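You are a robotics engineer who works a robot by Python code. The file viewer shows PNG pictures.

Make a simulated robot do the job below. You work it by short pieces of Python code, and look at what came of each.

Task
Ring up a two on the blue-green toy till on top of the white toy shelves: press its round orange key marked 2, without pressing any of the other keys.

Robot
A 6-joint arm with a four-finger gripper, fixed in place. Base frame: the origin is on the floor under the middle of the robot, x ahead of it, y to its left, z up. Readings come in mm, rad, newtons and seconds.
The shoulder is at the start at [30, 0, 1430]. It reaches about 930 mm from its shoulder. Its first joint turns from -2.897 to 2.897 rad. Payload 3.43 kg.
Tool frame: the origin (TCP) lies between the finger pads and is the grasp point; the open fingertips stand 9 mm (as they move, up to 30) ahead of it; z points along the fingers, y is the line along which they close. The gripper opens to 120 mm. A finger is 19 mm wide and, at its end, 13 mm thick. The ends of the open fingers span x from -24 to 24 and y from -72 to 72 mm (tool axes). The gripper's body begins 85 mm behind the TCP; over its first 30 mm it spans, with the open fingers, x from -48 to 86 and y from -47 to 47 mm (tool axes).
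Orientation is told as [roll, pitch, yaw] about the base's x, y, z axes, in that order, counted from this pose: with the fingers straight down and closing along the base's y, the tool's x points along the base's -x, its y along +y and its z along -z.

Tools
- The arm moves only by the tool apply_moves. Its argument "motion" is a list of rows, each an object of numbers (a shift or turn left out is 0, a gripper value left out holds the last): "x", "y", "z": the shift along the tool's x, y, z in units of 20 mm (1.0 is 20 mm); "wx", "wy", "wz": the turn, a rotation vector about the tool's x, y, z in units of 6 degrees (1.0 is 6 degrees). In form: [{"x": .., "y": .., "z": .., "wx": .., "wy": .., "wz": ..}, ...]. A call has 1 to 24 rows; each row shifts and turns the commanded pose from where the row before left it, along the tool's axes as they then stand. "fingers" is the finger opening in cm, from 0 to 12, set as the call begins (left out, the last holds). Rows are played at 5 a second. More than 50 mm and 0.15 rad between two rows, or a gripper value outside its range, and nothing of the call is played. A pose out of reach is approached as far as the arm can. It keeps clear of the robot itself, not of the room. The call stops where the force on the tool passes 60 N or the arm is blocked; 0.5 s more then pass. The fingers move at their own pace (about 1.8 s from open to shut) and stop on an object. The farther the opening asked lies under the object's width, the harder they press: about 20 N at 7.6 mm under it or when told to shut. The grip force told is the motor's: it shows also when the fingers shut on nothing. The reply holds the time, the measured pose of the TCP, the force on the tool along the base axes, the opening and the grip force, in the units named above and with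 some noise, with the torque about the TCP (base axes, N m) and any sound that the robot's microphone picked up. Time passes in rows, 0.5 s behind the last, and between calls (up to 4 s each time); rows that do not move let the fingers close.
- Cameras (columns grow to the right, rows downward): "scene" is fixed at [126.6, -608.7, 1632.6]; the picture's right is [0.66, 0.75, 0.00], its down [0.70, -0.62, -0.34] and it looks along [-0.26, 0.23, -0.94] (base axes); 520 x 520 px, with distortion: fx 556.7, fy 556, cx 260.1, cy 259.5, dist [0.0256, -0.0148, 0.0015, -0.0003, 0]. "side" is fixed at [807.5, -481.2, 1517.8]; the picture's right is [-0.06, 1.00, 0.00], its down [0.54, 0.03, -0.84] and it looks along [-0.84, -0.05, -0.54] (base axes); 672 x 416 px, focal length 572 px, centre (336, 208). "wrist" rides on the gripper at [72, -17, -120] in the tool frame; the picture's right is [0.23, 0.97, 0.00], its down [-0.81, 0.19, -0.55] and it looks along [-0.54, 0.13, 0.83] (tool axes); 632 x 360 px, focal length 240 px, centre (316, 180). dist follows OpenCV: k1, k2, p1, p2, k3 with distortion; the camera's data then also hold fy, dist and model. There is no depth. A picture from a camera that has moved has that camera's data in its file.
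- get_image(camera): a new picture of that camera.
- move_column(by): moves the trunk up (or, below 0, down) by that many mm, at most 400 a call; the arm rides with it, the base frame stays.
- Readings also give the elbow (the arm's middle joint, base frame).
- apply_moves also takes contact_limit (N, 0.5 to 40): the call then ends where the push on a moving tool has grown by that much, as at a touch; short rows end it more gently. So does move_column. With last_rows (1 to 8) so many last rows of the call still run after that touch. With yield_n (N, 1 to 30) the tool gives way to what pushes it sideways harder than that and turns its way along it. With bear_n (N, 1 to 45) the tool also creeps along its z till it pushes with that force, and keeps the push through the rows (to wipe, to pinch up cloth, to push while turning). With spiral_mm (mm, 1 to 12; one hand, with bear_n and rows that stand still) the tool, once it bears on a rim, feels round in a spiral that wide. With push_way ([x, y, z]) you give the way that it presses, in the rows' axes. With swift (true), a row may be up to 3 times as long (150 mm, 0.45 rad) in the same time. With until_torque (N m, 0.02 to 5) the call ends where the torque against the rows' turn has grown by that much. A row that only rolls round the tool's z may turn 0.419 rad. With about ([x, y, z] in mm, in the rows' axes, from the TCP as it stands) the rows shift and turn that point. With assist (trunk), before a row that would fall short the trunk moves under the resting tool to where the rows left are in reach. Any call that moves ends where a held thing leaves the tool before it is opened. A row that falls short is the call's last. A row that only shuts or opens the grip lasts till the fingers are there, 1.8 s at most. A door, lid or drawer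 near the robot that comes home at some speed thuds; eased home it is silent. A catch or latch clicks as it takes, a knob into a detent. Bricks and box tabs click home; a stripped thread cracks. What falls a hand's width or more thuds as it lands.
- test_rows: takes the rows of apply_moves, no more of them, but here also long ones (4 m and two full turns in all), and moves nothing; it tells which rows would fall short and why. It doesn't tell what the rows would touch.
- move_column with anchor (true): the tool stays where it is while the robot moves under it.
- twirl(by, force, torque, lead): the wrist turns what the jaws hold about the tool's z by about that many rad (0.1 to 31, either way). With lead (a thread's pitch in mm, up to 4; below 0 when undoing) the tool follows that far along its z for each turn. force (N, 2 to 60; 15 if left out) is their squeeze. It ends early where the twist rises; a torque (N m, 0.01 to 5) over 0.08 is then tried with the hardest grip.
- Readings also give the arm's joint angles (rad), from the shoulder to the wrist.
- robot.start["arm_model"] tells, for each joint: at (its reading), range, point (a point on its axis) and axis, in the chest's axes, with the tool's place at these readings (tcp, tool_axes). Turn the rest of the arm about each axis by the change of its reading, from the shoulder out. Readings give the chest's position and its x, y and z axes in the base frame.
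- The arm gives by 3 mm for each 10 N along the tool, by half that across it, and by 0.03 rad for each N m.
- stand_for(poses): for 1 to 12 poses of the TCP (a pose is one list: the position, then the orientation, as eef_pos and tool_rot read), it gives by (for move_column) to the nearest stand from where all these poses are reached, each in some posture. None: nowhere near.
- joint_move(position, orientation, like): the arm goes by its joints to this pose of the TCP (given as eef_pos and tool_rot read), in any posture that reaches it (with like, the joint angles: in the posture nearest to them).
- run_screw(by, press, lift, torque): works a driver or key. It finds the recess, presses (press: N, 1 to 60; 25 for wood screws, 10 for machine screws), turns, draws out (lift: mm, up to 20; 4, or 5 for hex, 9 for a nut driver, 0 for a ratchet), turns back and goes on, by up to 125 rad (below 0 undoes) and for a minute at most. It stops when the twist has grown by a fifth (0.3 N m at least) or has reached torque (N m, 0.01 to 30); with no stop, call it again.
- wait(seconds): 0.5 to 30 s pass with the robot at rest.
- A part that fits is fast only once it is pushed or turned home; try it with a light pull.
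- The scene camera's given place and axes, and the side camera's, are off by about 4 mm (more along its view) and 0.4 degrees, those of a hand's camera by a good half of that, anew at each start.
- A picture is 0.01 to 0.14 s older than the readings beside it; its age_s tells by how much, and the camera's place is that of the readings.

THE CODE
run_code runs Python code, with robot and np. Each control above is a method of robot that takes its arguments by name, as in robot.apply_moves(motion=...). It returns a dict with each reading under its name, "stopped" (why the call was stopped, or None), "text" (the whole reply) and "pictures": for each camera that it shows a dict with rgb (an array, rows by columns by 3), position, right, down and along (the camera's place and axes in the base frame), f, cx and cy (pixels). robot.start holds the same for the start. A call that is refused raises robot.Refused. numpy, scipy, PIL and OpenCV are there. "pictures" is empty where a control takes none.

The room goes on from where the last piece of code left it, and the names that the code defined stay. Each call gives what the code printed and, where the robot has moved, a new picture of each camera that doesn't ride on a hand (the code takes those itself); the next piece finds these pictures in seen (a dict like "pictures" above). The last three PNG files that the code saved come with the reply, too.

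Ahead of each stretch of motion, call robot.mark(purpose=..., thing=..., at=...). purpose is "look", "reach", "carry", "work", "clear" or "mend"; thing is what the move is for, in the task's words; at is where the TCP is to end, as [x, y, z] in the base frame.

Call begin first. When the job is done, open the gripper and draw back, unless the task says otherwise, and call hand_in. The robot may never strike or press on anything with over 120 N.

Request:
begin()

```text
The code runs in /workdir/runs/start0.
clock: 0.0
eef_pos: [-276.1, -395.4, 1102.7]
tool_rot: [0.001, -0.001, 0.0]
contact_force: [0.7, -0.2, 0.3]
torque: [-0.01, 0.02, 0.0]
grip_width: 119.5
finger_force: 0.0
joint angles: [2.229, 0.923, 0.0, 1.691, 0.0, 0.529, -2.229]
elbow: [-156.1, -239.6, 1618.1]
trunk travel left (down, up): [-341.0, 99.0]
chest position: [0.8, -0.4, 1430.7]
chest axes: [[1.0, -0.0002, 0.0], [0.0002, 1.0, 0.0], [0.0, 0.0, 1.0]]
at 0 s; pictures: scene, side
```

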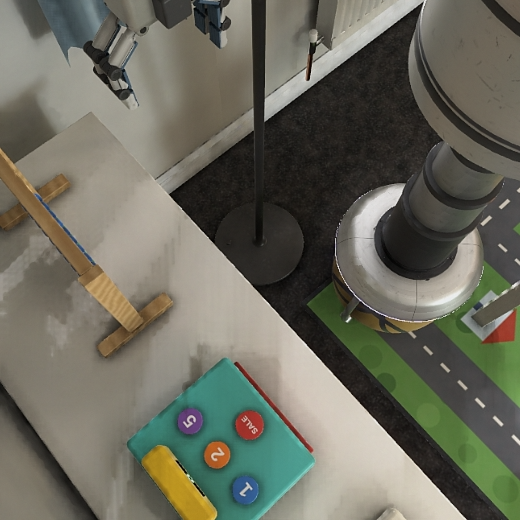

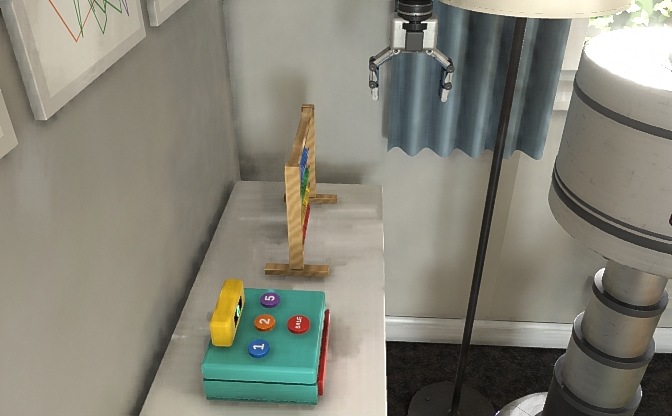

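```python
from PIL import Image
import cv2
print(robot.start.keys())
for k,v in robot.start.items():
    if k not in('pictures',): print(k,v)
P=robot.start['pictures']
for c in P:
    print(c,{k:v for k,v in P[c].items() if k!='rgb'})
w=robot.get_image(camera='wrist')
print(w.keys())
W=w['pictures']['wrist']
print({k:v for k,v in W.items() if k!='rgb'})
Image.fromarray(P['scene']['rgb']).crop((110,340,330,520)).resize((1100,900),Image.BICUBIC).save('a.png')
Image.fromarray(P['side']['rgb']).crop((190,260,350,410)).resize((960,900),Image.BICUBIC).save('b.png')
Image.fromarray(W['rgb']).resize((1264,720),Image.BICUBIC).save('c.png')
```

```text
dict_keys(['stopped', 'text', 'clock', 'eef_pos', 'tool_rot', 'contact_force', 'torque', 'grip_width', 'finger_force', 'joint angles', 'elbow', 'trunk travel left (down, up)', 'chest position', 'chest axes', 'pictures', 'arm_model'])
stopped None
text clock: 0.0
eef_pos: [-276.1, -395.4, 1102.7]
tool_rot: [0.001, -0.001, 0.0]
contact_force: [0.7, -0.2, 0.3]
torque: [-0.01, 0.02, 0.0]
grip_width: 119.5
finger_force: 0.0
joint angles: [2.229, 0.923, 0.0, 1.691, 0.0, 0.529, -2.229]
elbow: [-156.1, -239.6, 1618.1]
trunk travel left (down, up): [-341.0, 99.0]
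chest position: [0.8, -0.4, 1430.7]
chest axes: [[1.0, -0.0002, 0.0], [0.0002, 1.0, 0.0], [0.0, 0.0, 1.0]]
clock 0.0
eef_pos [-276.1, -395.4, 1102.7]
tool_rot [0.001, -0.001, 0.0]
contact_force [0.7, -0.2, 0.3]
torque [-0.01, 0.02, 0.0]
grip_width 119.5
finger_force 0.0
joint angles [2.229, 0.923, 0.0, 1.691, 0.0, 0.529, -2.229]
elbow [-156.1, -239.6, 1618.1]
trunk travel left (down, up) [-341.0, 99.0]
chest position [0.8, -0.4, 1430.7]
chest axes [[1.0, -0.0002, 0.0], [0.0002, 1.0, 0.0], [0.0, 0.0, 1.0]]
arm_model {'at': [2.22931, 0.92276, 0.0, 1.69035, -0.00017, 0.52849, -2.22896], 'range': [[-2.86234, 2.86234], [-1.46608, 2.05949], [0.0, 0.0], [0.03491, 2.56563], [-2.86234, 2.86234], [-2.00713, 2.00713], [-3.00197, 3.00197]], 'point': [[30.0, 0.0, -163.7], [30.0, 0.0, 0.0], [-21.8, -66.9, 64.0], [-156.2, -240.7, 183.9], [-208.0, -307.6, 112.4], [-276.4, -396.1, -79.3], [-276.4, -396.1, -149.3]], 'axis': [[0.0, 0.0, -1.0], [0.7909, -0.6119, 0.0], [0.0, 0.0, 0.0], [0.7909, -0.6119, 0.0], [-0.3085, -0.3988, -0.8636], [0.791, -0.6118, -0.0001], [-0.0001, 0.0, -1.0]], 'slides': [False, False, False, False, False, False, False], 'tcp': [-276.5, -396.1, -327.3], 'tool_axes': [[-1.0, 0.0002, 0.0001], [0.0002, 1.0, 0.0], [-0.0001, 0.0, -1.0]]}
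scene {'position': array([ 126.6, -608.7, 1632.6]), 'right': array([0.6639, 0.7478, 0.    ]), 'down': array([ 0.7025, -0.6237, -0.3429]), 'along': array([-0.2564,  0.2276, -0.9394]), 'f': 556.7, 'cx': 260.1, 'cy': 259.5, 'fy': 556.0, 'dist': array([ 0.0256, -0.0148,  0.0015, -0.0003,  0.    ]), 'model': 'radial', 'age_s': 0.086}
wrist {'position': array([-347.6, -413.5, 1222.4]), 'right': array([-0.2294,  0.9733, -0.0011]), 'down': array([0.8113, 0.1919, 0.5522]), 'along': array([ 0.5377,  0.1257, -0.8337]), 'f': 239.5, 'cx': 316.0, 'cy': 180.0, 'age_s': 0.076}
side {'position': array([ 807.5, -481.2, 1517.8]), 'right': array([-0.0575,  0.9983,  0.    ]), 'down': array([ 0.5367,  0.0309, -0.8432]), 'along': array([-0.8418, -0.0484, -0.5376]), 'f': 571.5, 'cx': 336.0, 'cy': 208.0, 'age_s': 0.069}
dict_keys(['stopped', 'text', 'taken', 'pictures'])
{'position': array([-347.6, -413.5, 1222.4]), 'right': array([-0.2294,  0.9733, -0.0011]), 'down': array([0.8113, 0.1919, 0.5522]), 'along': array([ 0.5377,  0.1257, -0.8337]), 'f': 239.5, 'cx': 316.0, 'cy': 180.0, 'age_s': 0.076}
at 0 s; pictures: a.png, b.png, c.png
```

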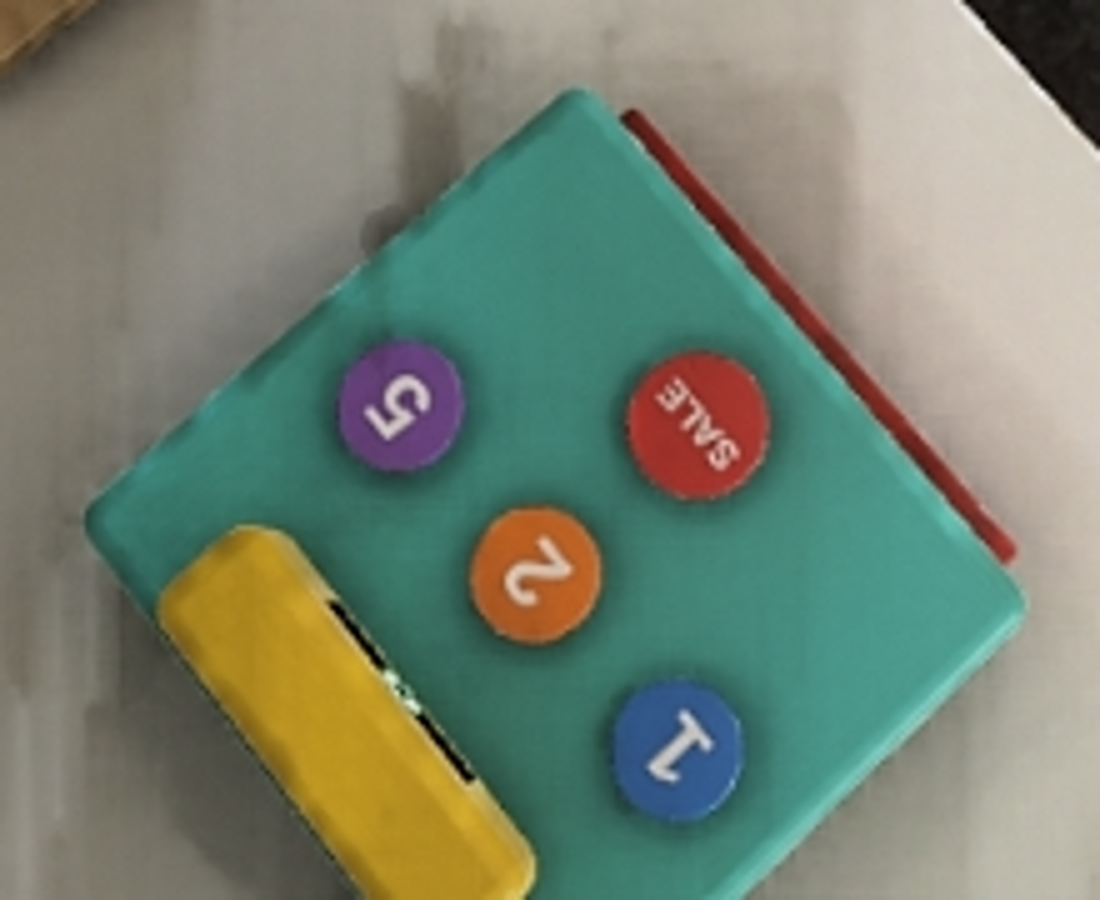

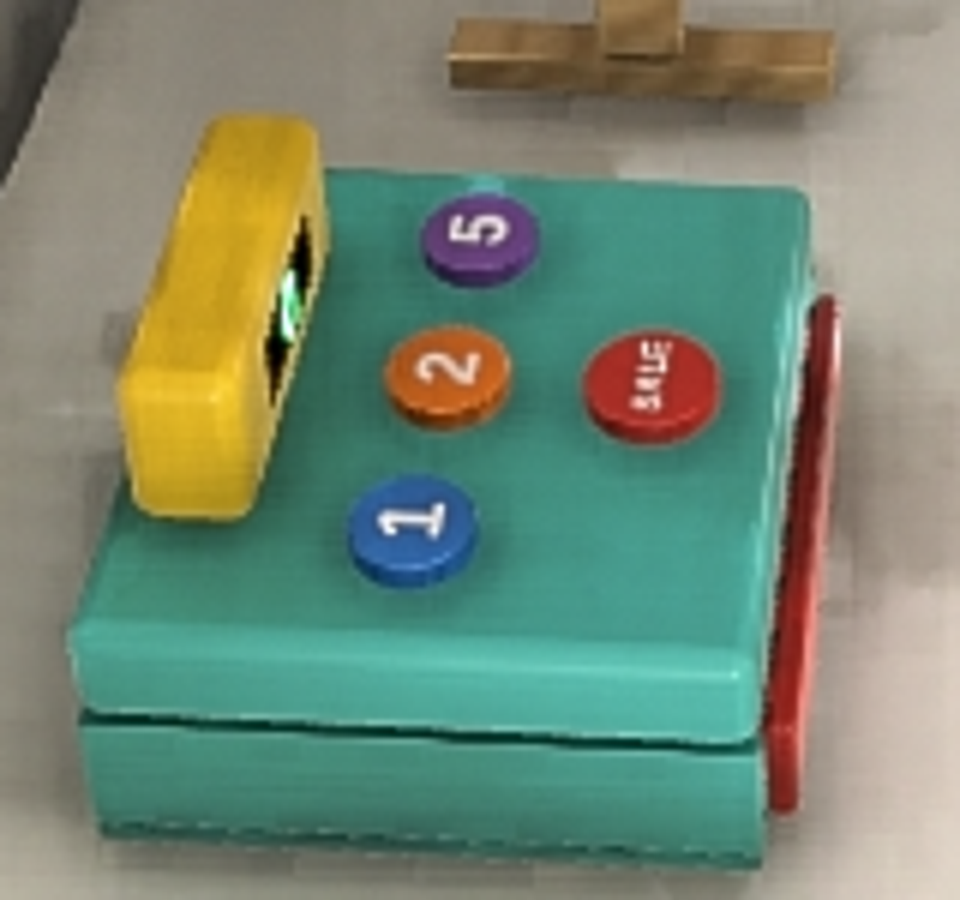

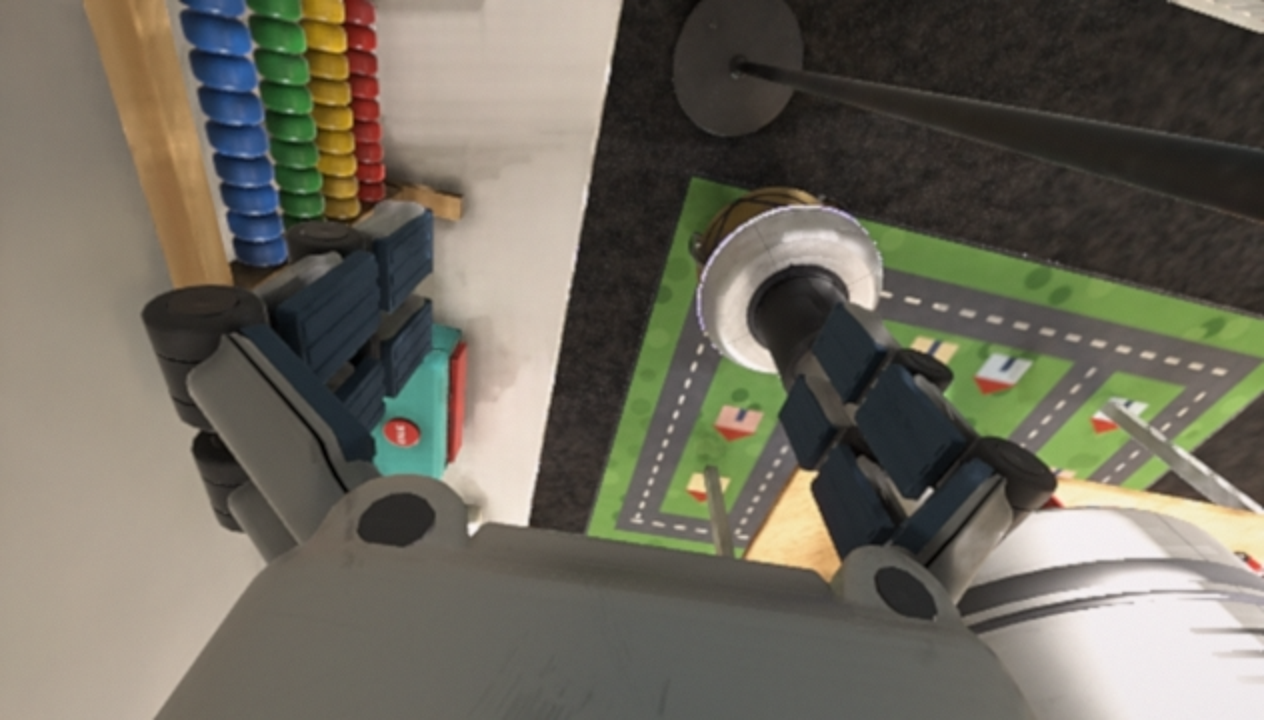

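```python
def ray(C,u,v):
    if 'dist' in C:
        K=np.array([[C['f'],0,C['cx']],[0,C['fy'],C['cy']],[0,0,1]])
        p=cv2.undistortPoints(np.array([[[u,v]]],float),K,np.array(C['dist']))[0,0]
    else: p=[(u-C['cx'])/C['f'],(v-C['cy'])/C['f']]
    d=p[0]*C['right']+p[1]*C['down']+C['along']
    return np.array(C['position']),d/np.linalg.norm(d)
def tri(rs):
    A=np.zeros((3,3));b=np.zeros(3)
    for o,d in rs:
        M=np.eye(3)-np.outer(d,d);A+=M;b+=M@o
    p=np.linalg.solve(A,b)
    return p,[round(float(np.linalg.norm(np.cross(p-o,d))),1) for o,d in rs]
def proj(C,p):
    d=np.array(p)-C['position'];x=d@C['right']/(d@C['along']);y=d@C['down']/(d@C['along'])
    if 'dist' in C:
        k1,k2,p1,p2,k3=C['dist'];r=x*x+y*y;s=1+k1*r+k2*r*r
        x,y=x*s+2*p1*x*y+p2*(r+2*x*x),y*s+p1*(r+2*y*y)+2*p2*x*y
    return np.array([C['cx']+C['f']*x,C['cy']+C.get('fy',C['f'])*y])
def atz(C,u,v,z):
    o,d=ray(C,u,v);return o+d*(z-o[2])/d[2]
S,D=P['scene'],P['side']
sa=lambda x,y:(110+x/5-.5,340+y/5-.5)
sb=lambda x,y:(190+x/6-.5,260+y/6-.5)
pts={'2':((536,575),(449,369)),'5':((400,406),(481,232)),'1':((677,751),(412,522)),'sale':((698,425),(652,378)),
 'yel far front':((275,525),(318,122)),'yel far back':((165,600),(212,120)),'yel near front':((535,865),(245,385)),
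 'till far front':((577,92),(805,190)),'till near front':((1025,605),(752,660))}
K3={}
for k,(a,b) in pts.items():
    p,e=tri([ray(S,*sa(*a)),ray(D,*sb(*b))]);K3[k]=p;print(k,p.round(1),e)
print('sale in wrist',proj(W,K3['sale'])*2)
print('key diam',np.linalg.norm(atz(S,*sa(470,575),K3['2'][2])-atz(S,*sa(602,575),K3['2'][2])))
for k,(a,b) in {'abacus top near':((90,277),(292,166)),'foot near front':((170,298),(329,268)),'foot near back':((102,352),(266,266)),'shelf corner':((91,112),(382,185))}.items():
    p,e=tri([ray(S,*a),ray(D,*b)]);print(k,p.round(1),e)
Image.fromarray(S['rgb']).crop((0,0,300,380)).resize((900,1140),Image.BICUBIC).save('a.png')
Image.fromarray(D['rgb']).crop((240,0,540,300)).resize((1200,1200),Image.BICUBIC).save('b.png')
```

```text
2 [  78.4 -647.4  813.1] [1.4, 1.4]
5 [  18.4 -647.3  812.9] [1.5, 1.5]
1 [ 138.1 -647.8  812.5] [1.6, 1.6]
sale [  78.3 -587.8  812.8] [1.5, 1.5]
yel far front [  26.6 -690.1  861.1] [3.2, 3.2]
yel far back [  21.4 -723.5  855.9] [3.3, 3.3]
yel near front [ 133.7 -690.4  857.6] [2.1, 2.1]
till far front [ -17.7 -551.3  803.3] [0.8, 0.8]
till near front [ 174.3 -550.6  804.1] [1.2, 1.2]
sale in wrist [398.97172978 434.98424912]
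key diam 36.53276571601274
abacus top near [-169.7 -622.7  987.8] [0.6, 0.6]
foot near front [-164.4 -551.1  742.7] [1.2, 1.2]
foot near back [-167.  -688.7  739.7] [1.7, 1.7]
shelf corner [-562.3 -431.7  723.4] [1.1, 1.1]
at 0 s; pictures: a.png, b.png
```

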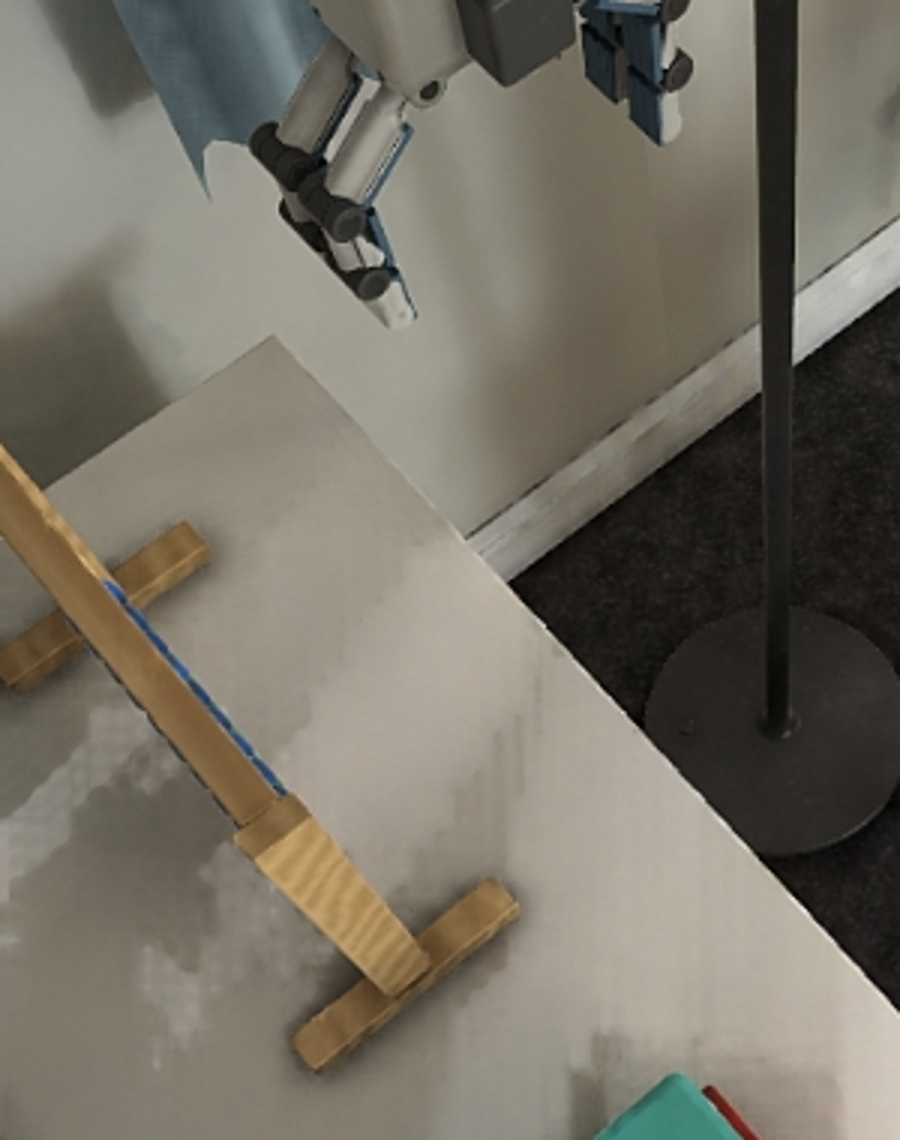

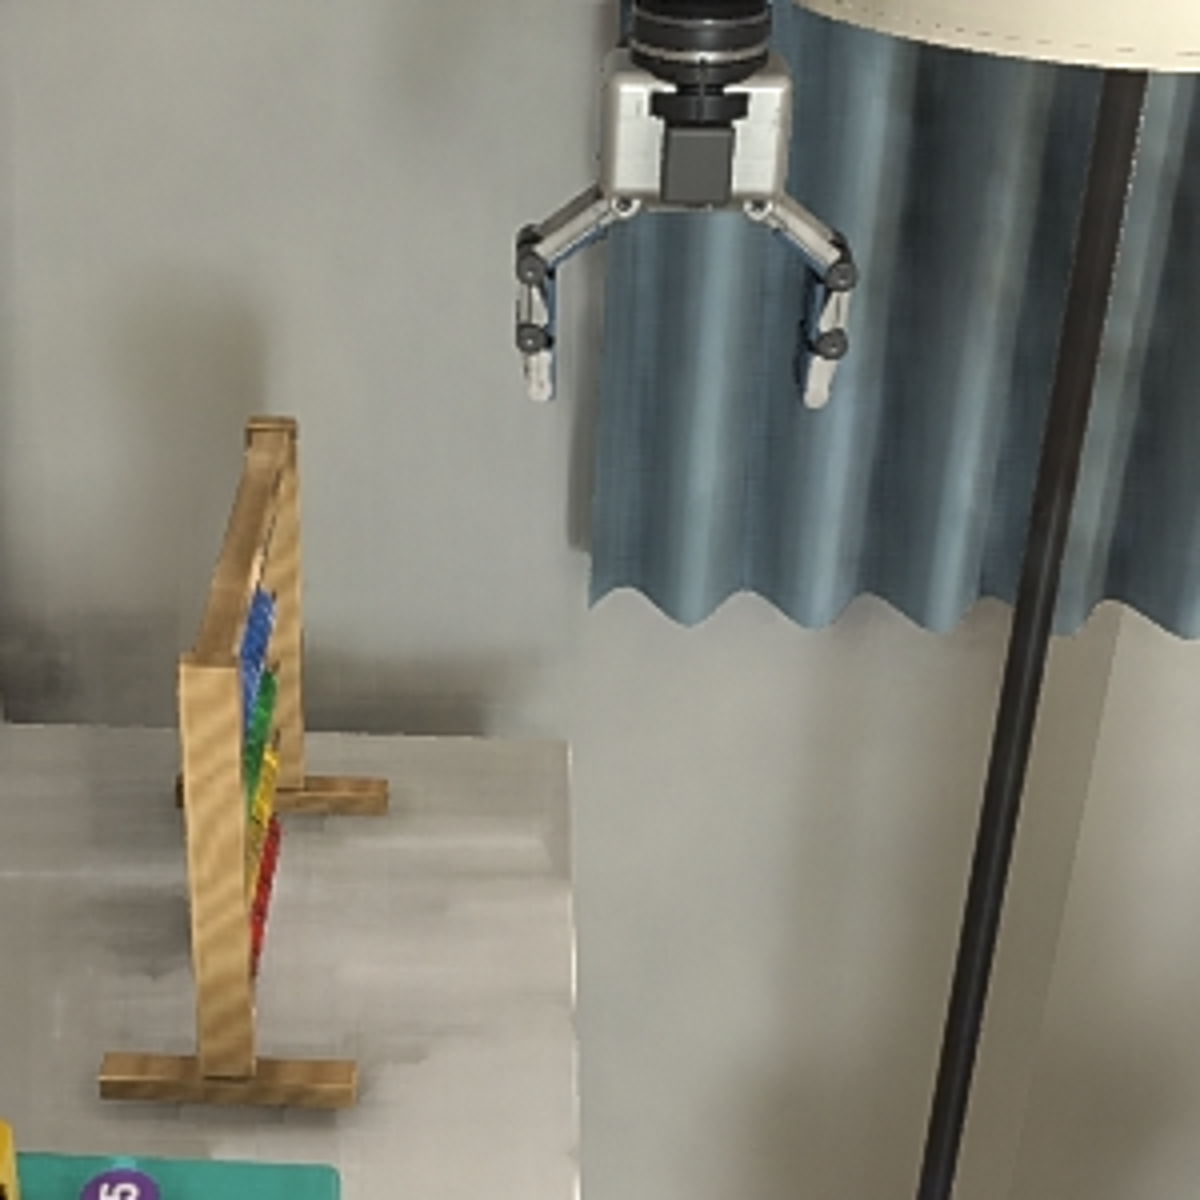

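```python
from scipy.spatial.transform import Rotation as Rot
R0=np.diag([-1.,1,-1])
def Rof(rpy): return Rot.from_euler('xyz',rpy).as_matrix()@R0
def rows_line(p0,p1,R,n,ease=True):
    t=np.linspace(0,1,n+1)
    s=(3*t**2-2*t**3) if ease else t
    d=R.T@(np.array(p1,float)-np.array(p0,float))
    return [dict(x=float(d[0]*k/20),y=float(d[1]*k/20),z=float(d[2]*k/20)) for k in np.diff(s)]
print(robot.stand_for(poses=[[78.4,-647.4,830,0,0,0],[78.4,-647.4,950,0,0,0]]))
p0=robot.start['eef_pos']
rows=rows_line(p0,[78.4,-647.4,1100],R0,16)
print(max(np.linalg.norm(list(r.values()))*20 for r in rows))
print(robot.test_rows(motion=rows))
print('wall',atz(D,237,181,723),atz(D,141,414,723))
print('lamp',atz(S,259,242,25))
```

```text
{'stopped': None, 'text': 'by: None', 'by': None, 'pictures': {}}
40.56418859067608
{'stopped': None, 'text': 'every row is in reach', 'every row is in reach': '', 'pictures': {}}
wall [-561.21912554 -836.9439104   723.        ] [ 213.692494   -838.10274322  723.        ]
lamp [-357.83275545 -183.24858854   25.        ]
at 0 s; pictures: scene, side
```

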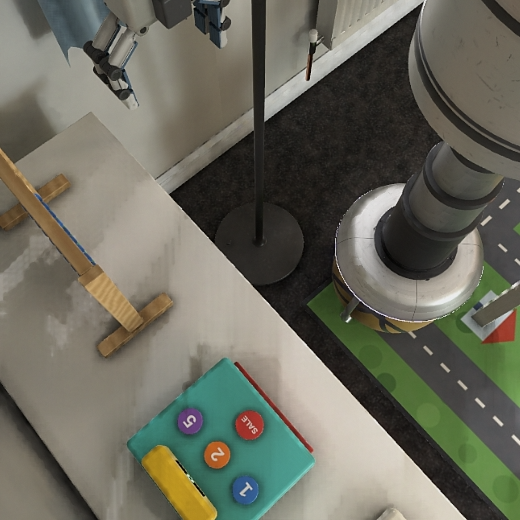

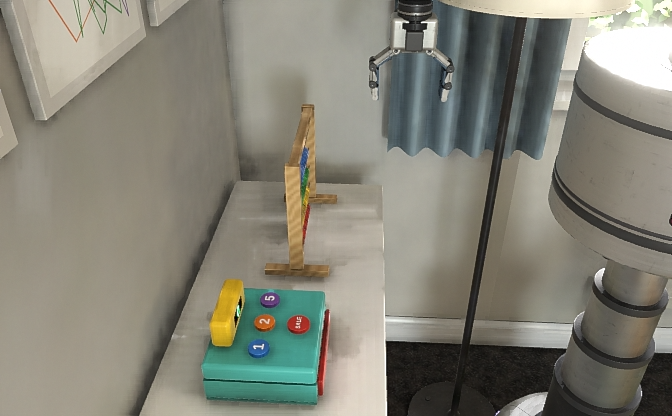

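```python
for z in (1080,1050,1020,1000,970,940,900,830):
    print(z,robot.test_rows(motion=rows_line(p0,[78.4,-647.4,z],R0,16))['text'])
for roll in (0,-0.1,-0.17,-0.26,-0.35):
    print(roll,Rof([roll,0,0])[:,2].round(2),[robot.stand_for(poses=[[78.4,-647.4,z,roll,0,0]])['by'] for z in (830,880,950)])
```

```text
1080 every row is in reach
1050 every row is in reach
1020 every row is in reach
1000 every row is in reach
970 every row is in reach
940 would fall short: row 15 (row 15: the arm is stretched; short by 9.0 mm and 0.0 rad; the last pose is in reach with the trunk moved by -50.0 mm; with assist the robot looks for a place from which the rows are in reach)
900 would fall short: row 14, 15, 16 (row 14: the arm is stretched; short by 13.0 mm and 0.0 rad; the last pose is in reach with the trunk moved by -100.0 mm; with assist the robot looks for a place from which the rows are in reach)
830 would fall short: row 13, 14, 15, 16 (row 13: the arm is stretched; short by 30.0 mm and 0.0 rad; the last pose is in reach with the trunk moved by -150.0 mm; with assist the robot looks for a place from which the rows are in reach)
0 [ 0.  0. -1.] [None, -300.0, None]
-0.1 [ 0.  -0.1 -1. ] [-300.0, -300.0, -200.0]
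-0.17 [ 0.   -0.17 -0.99] [-300.0, -300.0, -200.0]
-0.26 [ 0.   -0.26 -0.97] [-300.0, -300.0, -200.0]
-0.35 [ 0.   -0.34 -0.94] [-300.0, -300.0, -200.0]
at 0 s; pictures: scene, side
```

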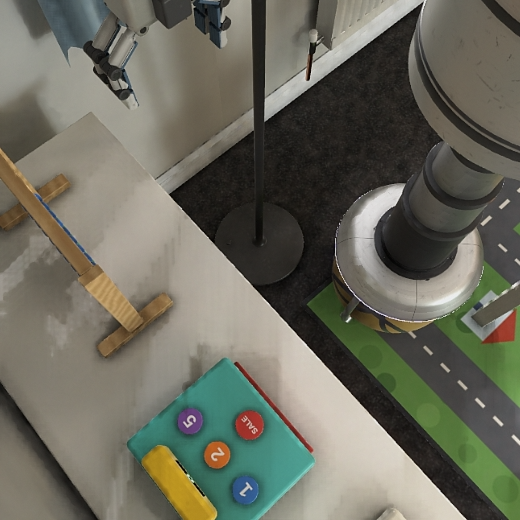

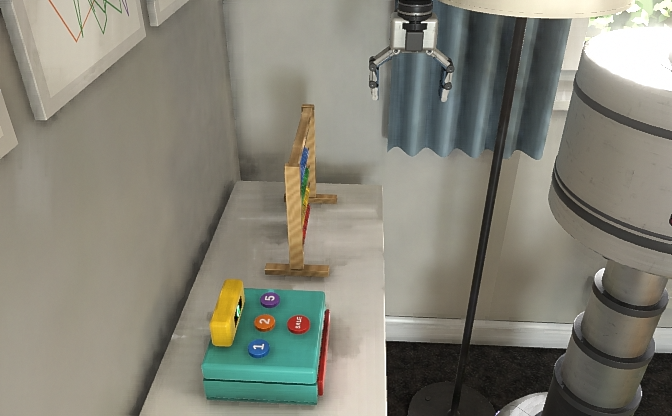

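```python
def rows_pose(p0,Ra,p1,Rb,n,ease=True):
    t=np.linspace(0,1,n+1); s=(3*t**2-2*t**3) if ease else t
    p0=np.array(p0,float);p1=np.array(p1,float)
    rv=Rot.from_matrix(Ra.T@Rb).as_rotvec();out=[]
    for a,b in zip(s[:-1],s[1:]):
        R=Ra@Rot.from_rotvec(rv*a).as_matrix()
        d=R.T@(p1-p0)*(b-a)/20;w=np.degrees(rv*(b-a))/6
        out.append(dict(x=float(d[0]),y=float(d[1]),z=float(d[2]),wx=float(w[0]),wy=float(w[1]),wz=float(w[2])))
    return out
RT=Rof([-0.1,0,0])
rows=rows_pose(p0,Rof(robot.start['tool_rot']),[78.4,-644.4,1110],RT,16)
t=robot.test_rows(motion=rows)['text'];print(t)
assert 'every row' in t
robot.mark(purpose='reach',thing='round orange key marked 2 on the toy till',at=[78.4,-644.4,930])
r=robot.apply_moves(motion=rows,fingers=0);print(r['text'])
if r['stopped'] is None and np.linalg.norm(np.array(r['eef_pos'])-[78.4,-644.4,1110])<8:
    r=robot.move_column(by=-180);print(r['text'])
W=robot.get_image(camera='wrist')['pictures']['wrist']
Image.fromarray(W['rgb']).resize((1264,720),Image.BICUBIC).save('c.png')
for k in ('1','2','5','sale'):print(k,proj(W,K3[k])*2)
```

```text
every row is in reach
clock: 3.8
eef_pos: [79.0, -644.7, 1110.9]
tool_rot: [-0.097, -0.001, -0.004]
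contact_force: [0.1, -0.4, 0.6]
torque: [0.03, -0.02, -0.02]
grip_width: 0.1
finger_force: 16.6
joint angles: [1.492, 1.19, 0.0, 1.037, -0.01, 0.819, -1.482]
elbow: [58.0, -342.5, 1528.8]
joints allow a turn about the tool's z of: [4.363, -1.396]
trunk travel left (down, up): [-341.0, 99.0]
chest position: [0.8, -0.2, 1430.7]
chest axes: [[1.0, 0.0, 0.0], [0.0, 1.0, -0.0001], [0.0, 0.0001, 1.0]]
clock: 6.7
eef_pos: [79.1, -645.0, 930.6]
tool_rot: [-0.098, -0.003, -0.004]
contact_force: [0.6, 0.7, 0.4]
torque: [0.01, 0.0, 0.02]
grip_width: 0.1
finger_force: 16.7
joint angles: [1.492, 1.189, 0.0, 1.04, -0.01, 0.813, -1.482]
elbow: [54.1, -339.3, 1349.5]
trunk travel left (down, up): [-161.0, 279.0]
chest position: [-0.3, 0.3, 1251.0]
chest axes: [[1.0, 0.0, 0.0], [0.0, 1.0, 0.0], [0.0, 0.0, 1.0]]
1 [625.60753652 324.24869652]
2 [652.52962103 222.99697903]
5 [687.35451989  89.0706982 ]
sale [766.67515295 252.66846439]
at 7 s; pictures: scene, side, c.png
```

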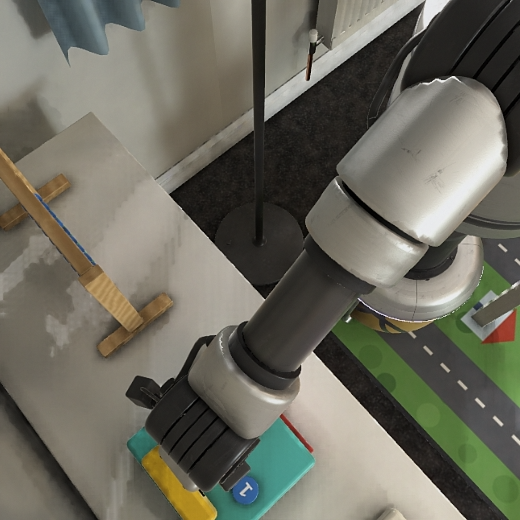

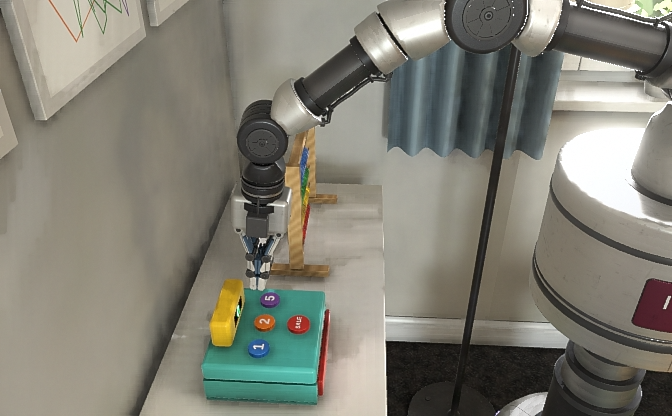

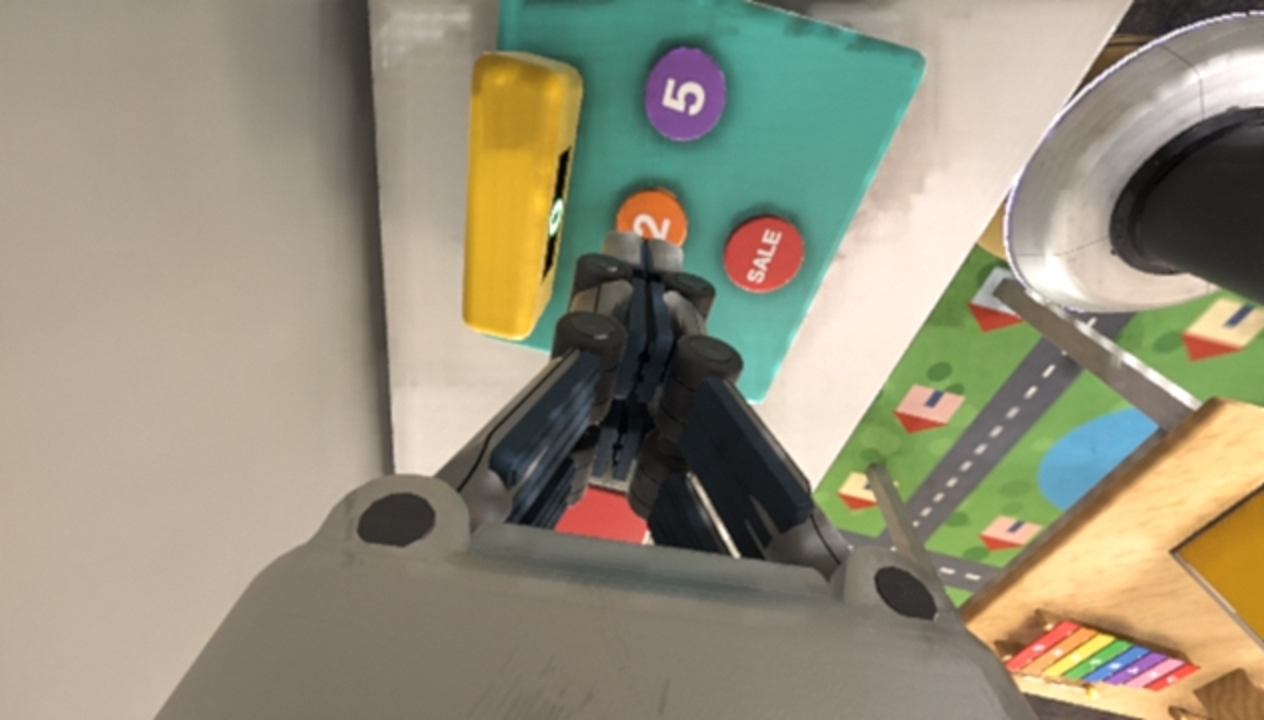

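```python
for k,w in {'2':(651,226),'5':(685,93),'sale':(765,255)}.items():
    a,b=pts[k]
    p,e=tri([ray(S,*sa(*a)),ray(D,*sb(*b)),ray(W,w[0]/2-.5,w[1]/2-.5),ray(W,w[0]/2-.5,w[1]/2-.5)]);print(k,p.round(1),e)
Rn=Rof(r['tool_rot']);pn=np.array(r['eef_pos'])
D2=seen['side']
for tz in (9,20,25,30):
    print(tz,(proj(D2,pn+Rn@[-24,0,tz])+.5-[190,220])*6, (proj(W,pn+Rn@[24,0,tz])+.5)*2)
Image.fromarray(D2['rgb']).crop((190,220,350,380)).resize((960,960),Image.BICUBIC).save('b.png')
Image.fromarray(W['rgb']).crop((220,10,420,190)).resize((1000,900),Image.BICUBIC).save('c.png')
print(robot.test_rows(motion=rows_pose(pn,Rn,[78.5,-645,828],Rn,8))['text'])
```

```text
2 [  79.1 -647.8  814. ] [2.1, 0.9, 0.6, 0.6]
5 [  19.4 -647.8  813.8] [2.3, 0.8, 0.7, 0.7]
sale [  78.8 -588.3  813.2] [2.2, 0.9, 0.7, 0.7]
9 [417.53909368 375.68789804] [656.75755335 257.17478529]
20 [416.50211774 406.91963331] [655.22674621 243.75205766]
25 [416.03512447 420.98457894] [654.59340994 238.19871263]
30 [415.57082286 434.96845678] [653.9946496  232.94854314]
every row is in reach
at 7 s; pictures: scene, side, b.png, c.png
```

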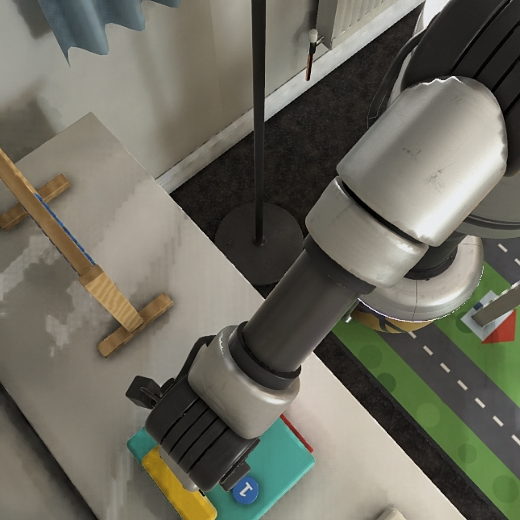

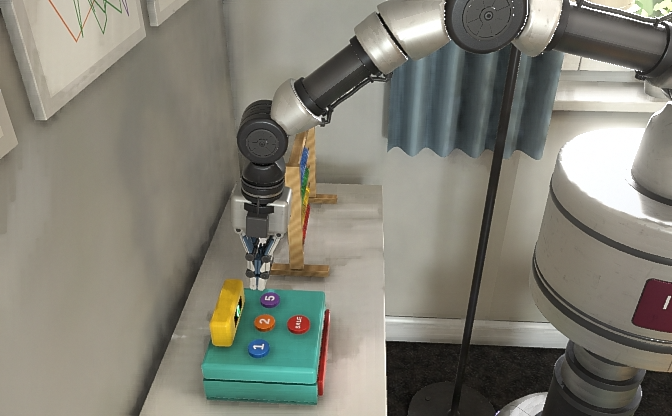

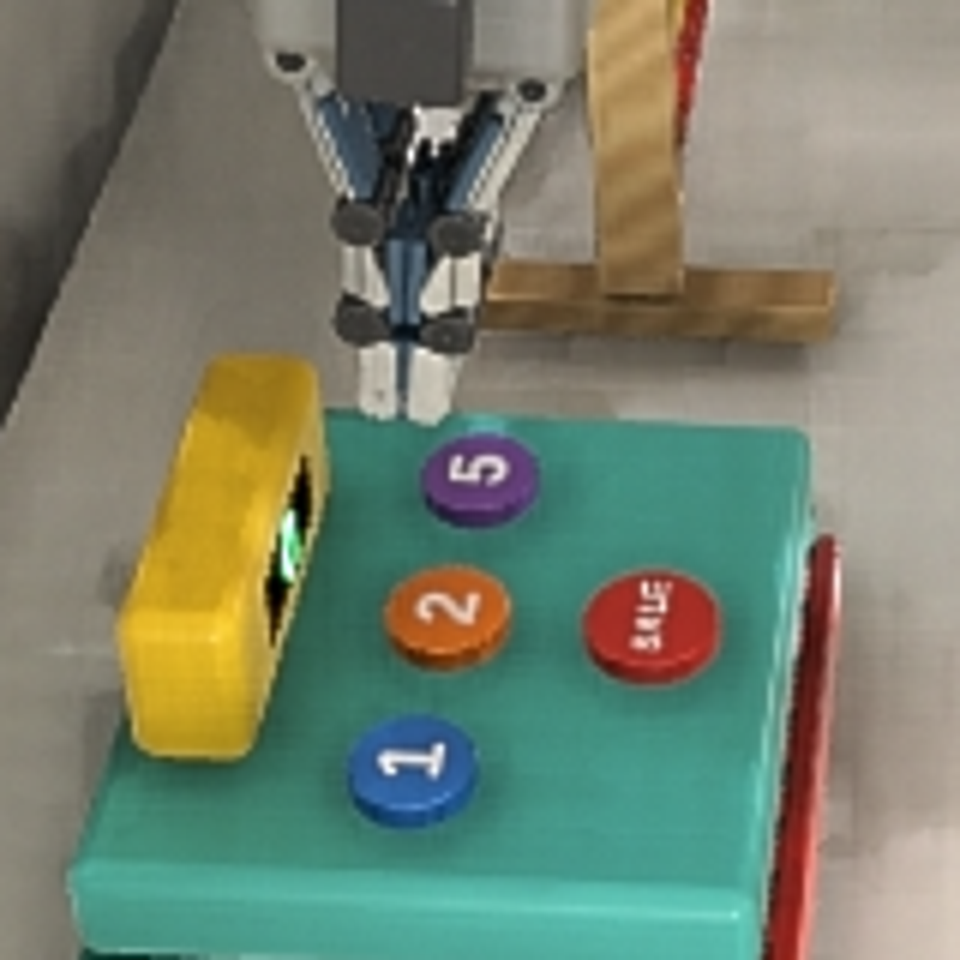

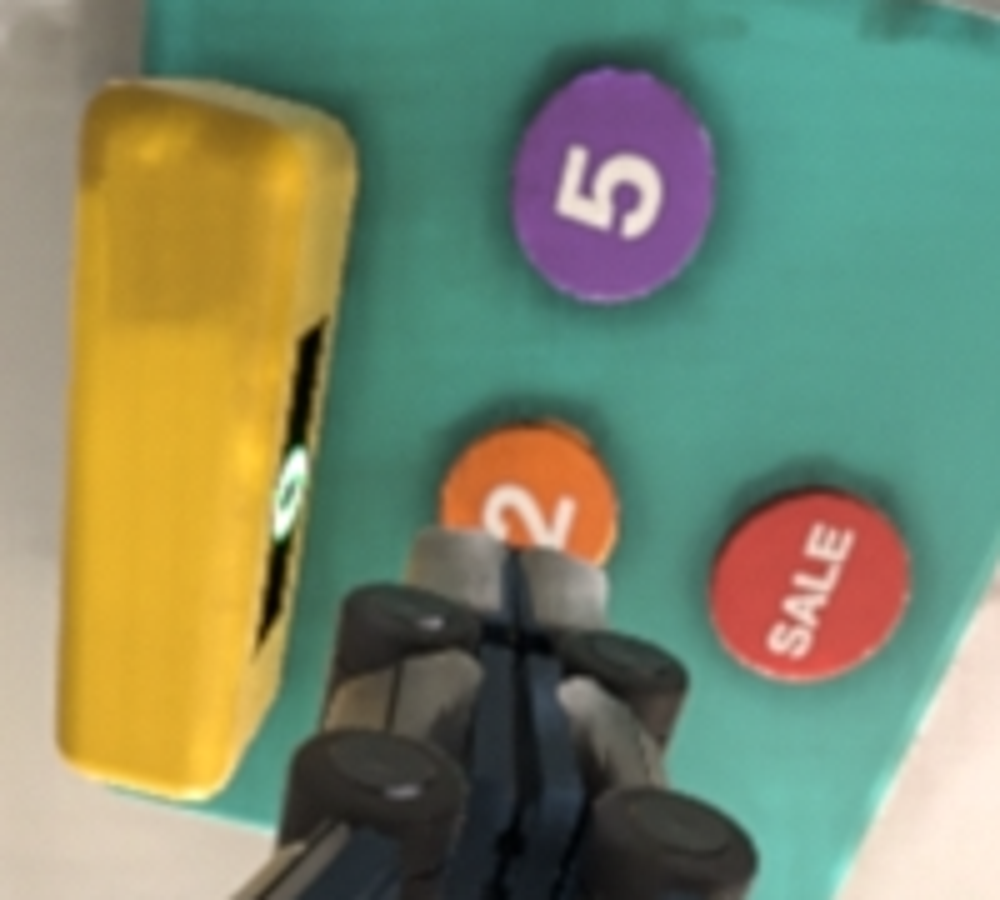

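```python
def vrows(dzs,R):
    return [dict(zip('xyz',map(float,R.T@np.array([0,0,dz])/20))) for dz in dzs]
robot.mark(purpose='reach',thing='round orange key marked 2 on the toy till',at=[79,-642,856])
r=robot.apply_moves(motion=rows_pose(pn,RT,[79,-642,856],RT,5));print(r['text'])
assert r['stopped'] is None and np.linalg.norm(np.array(r['eef_pos'])-[79,-642,856])<4
robot.mark(purpose='work',thing='round orange key marked 2 on the toy till',at=[79,-642,834])
r=robot.apply_moves(motion=vrows([-4]*3+[-1.8]*10+[8,14],RT),contact_limit=8,last_rows=2);print(r['text'])
W=robot.get_image(camera='wrist')['pictures']['wrist']
D2=robot.get_image(camera='side')['pictures']['side']
Image.fromarray(D2['rgb']).crop((190,220,350,380)).resize((960,960),Image.BICUBIC).save('b.png')
Image.fromarray(W['rgb']).resize((1264,720),Image.BICUBIC).save('c.png')
```

```text
clock: 8.2
eef_pos: [79.4, -642.5, 856.1]
tool_rot: [-0.097, -0.001, -0.004]
contact_force: [0.7, -0.4, 0.1]
torque: [-0.02, -0.01, 0.02]
grip_width: 0.1
finger_force: 16.6
joint angles: [1.491, 1.349, 0.0, 0.951, -0.01, 0.745, -1.48]
elbow: [58.2, -351.4, 1290.4]
joints allow a turn about the tool's z of: [4.363, -1.396]
trunk travel left (down, up): [-161.0, 279.0]
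chest position: [-0.3, 0.3, 1251.3]
chest axes: [[1.0, 0.0, 0.0], [0.0, 1.0, 0.0], [0.0, 0.0, 1.0]]
clock: 11.8
eef_pos: [78.8, -643.7, 857.3]
tool_rot: [-0.098, -0.003, -0.004]
contact_force: [-0.3, 0.8, 0.1]
torque: [-0.01, 0.02, 0.01]
grip_width: 0.1
finger_force: 16.2
joint angles: [1.494, 1.344, 0.0, 0.956, -0.01, 0.744, -1.482]
elbow: [58.8, -353.7, 1295.6]
joints allow a turn about the tool's z of: [4.363, -1.396]
a touch in row 11; it went on from row 14
trunk travel left (down, up): [-162.0, 278.0]
chest position: [-0.3, 0.2, 1251.3]
chest axes: [[1.0, 0.0, 0.0], [0.0, 1.0, 0.0001], [0.0, -0.0001, 1.0]]
heard: click, click, click
at 12 s; pictures: scene, side, b.png, c.png
```

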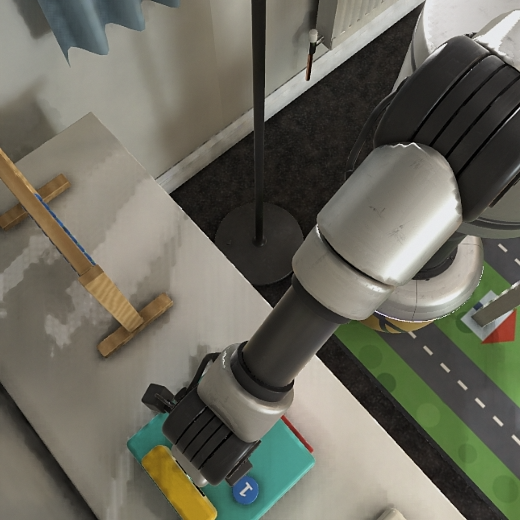

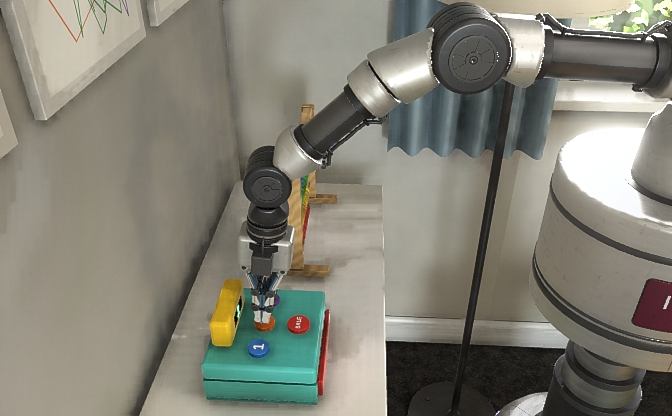

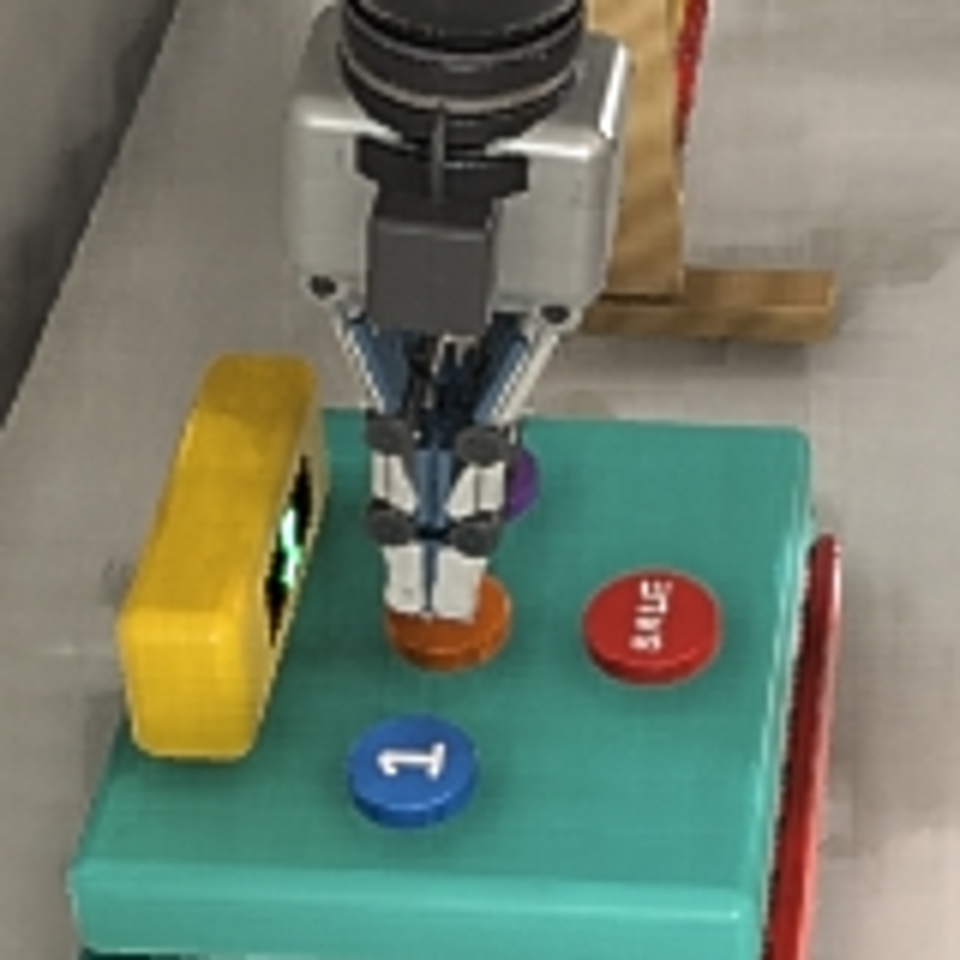

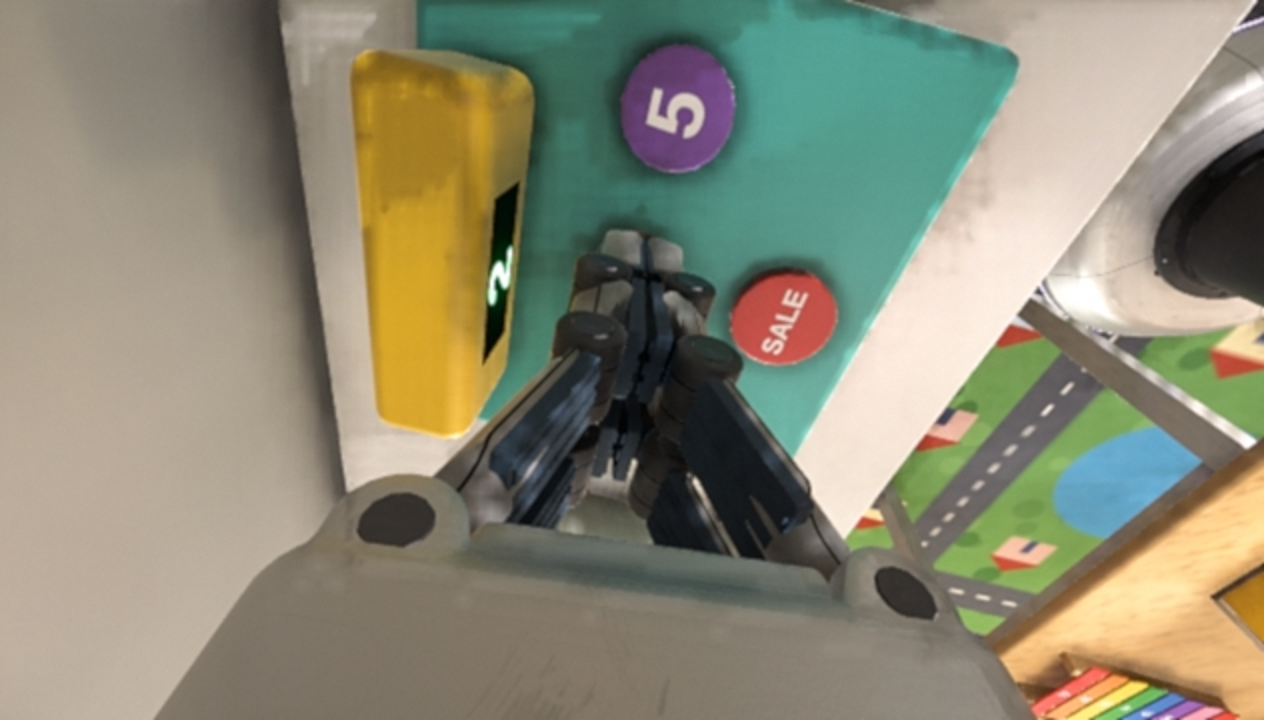

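```python
robot.mark(purpose='clear',thing='toy till',at=[79,-585,1020])
pn=np.array(r['eef_pos'])
r=robot.apply_moves(motion=rows_pose(pn,RT,[79,-632,920],RT,3,ease=False));print(r['text'])
assert r['stopped'] is None
r=robot.apply_moves(motion=rows_pose([79,-632,920],RT,[79,-585,1020],RT,8),fingers=12);print(r['text'])
W=robot.get_image(camera='wrist')['pictures']['wrist']
Image.fromarray(W['rgb']).resize((1264,720),Image.BICUBIC).save('c.png')
u,v=proj(W,[79,-690,835]).astype(int)
Image.fromarray(W['rgb']).crop((u-50,v-50,u+90,v+50)).resize((1120,800),Image.BICUBIC).rotate(-90,expand=True).save('b.png')
```

```text
clock: 13.0
eef_pos: [78.4, -632.4, 919.5]
tool_rot: [-0.098, -0.001, -0.004]
contact_force: [-0.2, 0.2, 0.2]
torque: [0.02, 0.02, 0.0]
grip_width: 0.1
finger_force: 16.0
joint angles: [1.491, 1.171, 0.0, 1.124, -0.01, 0.75, -1.478]
elbow: [56.0, -338.8, 1353.1]
joints allow a turn about the tool's z of: [4.363, -1.396]
trunk travel left (down, up): [-162.0, 278.0]
chest position: [-0.3, 0.1, 1251.3]
chest axes: [[1.0, 0.0, 0.0], [0.0, 1.0, 0.0002], [0.0, -0.0002, 1.0]]
clock: 14.9
eef_pos: [78.4, -584.7, 1020.9]
tool_rot: [-0.102, 0.006, -0.004]
contact_force: [0.0, 0.5, 0.3]
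torque: [-0.01, 0.02, 0.02]
grip_width: 119.5
finger_force: 0.0
joint angles: [1.482, 0.855, 0.0, 1.438, -0.021, 0.745, -1.463]
elbow: [53.6, -291.2, 1454.2]
joints allow a turn about the tool's z of: [4.363, -1.396]
trunk travel left (down, up): [-162.0, 278.0]
chest position: [-0.3, 0.4, 1251.3]
chest axes: [[1.0, 0.0, 0.0], [0.0, 1.0, -0.0001], [0.0, 0.0001, 1.0]]
at 15 s; pictures: scene, side, c.png, b.png
```

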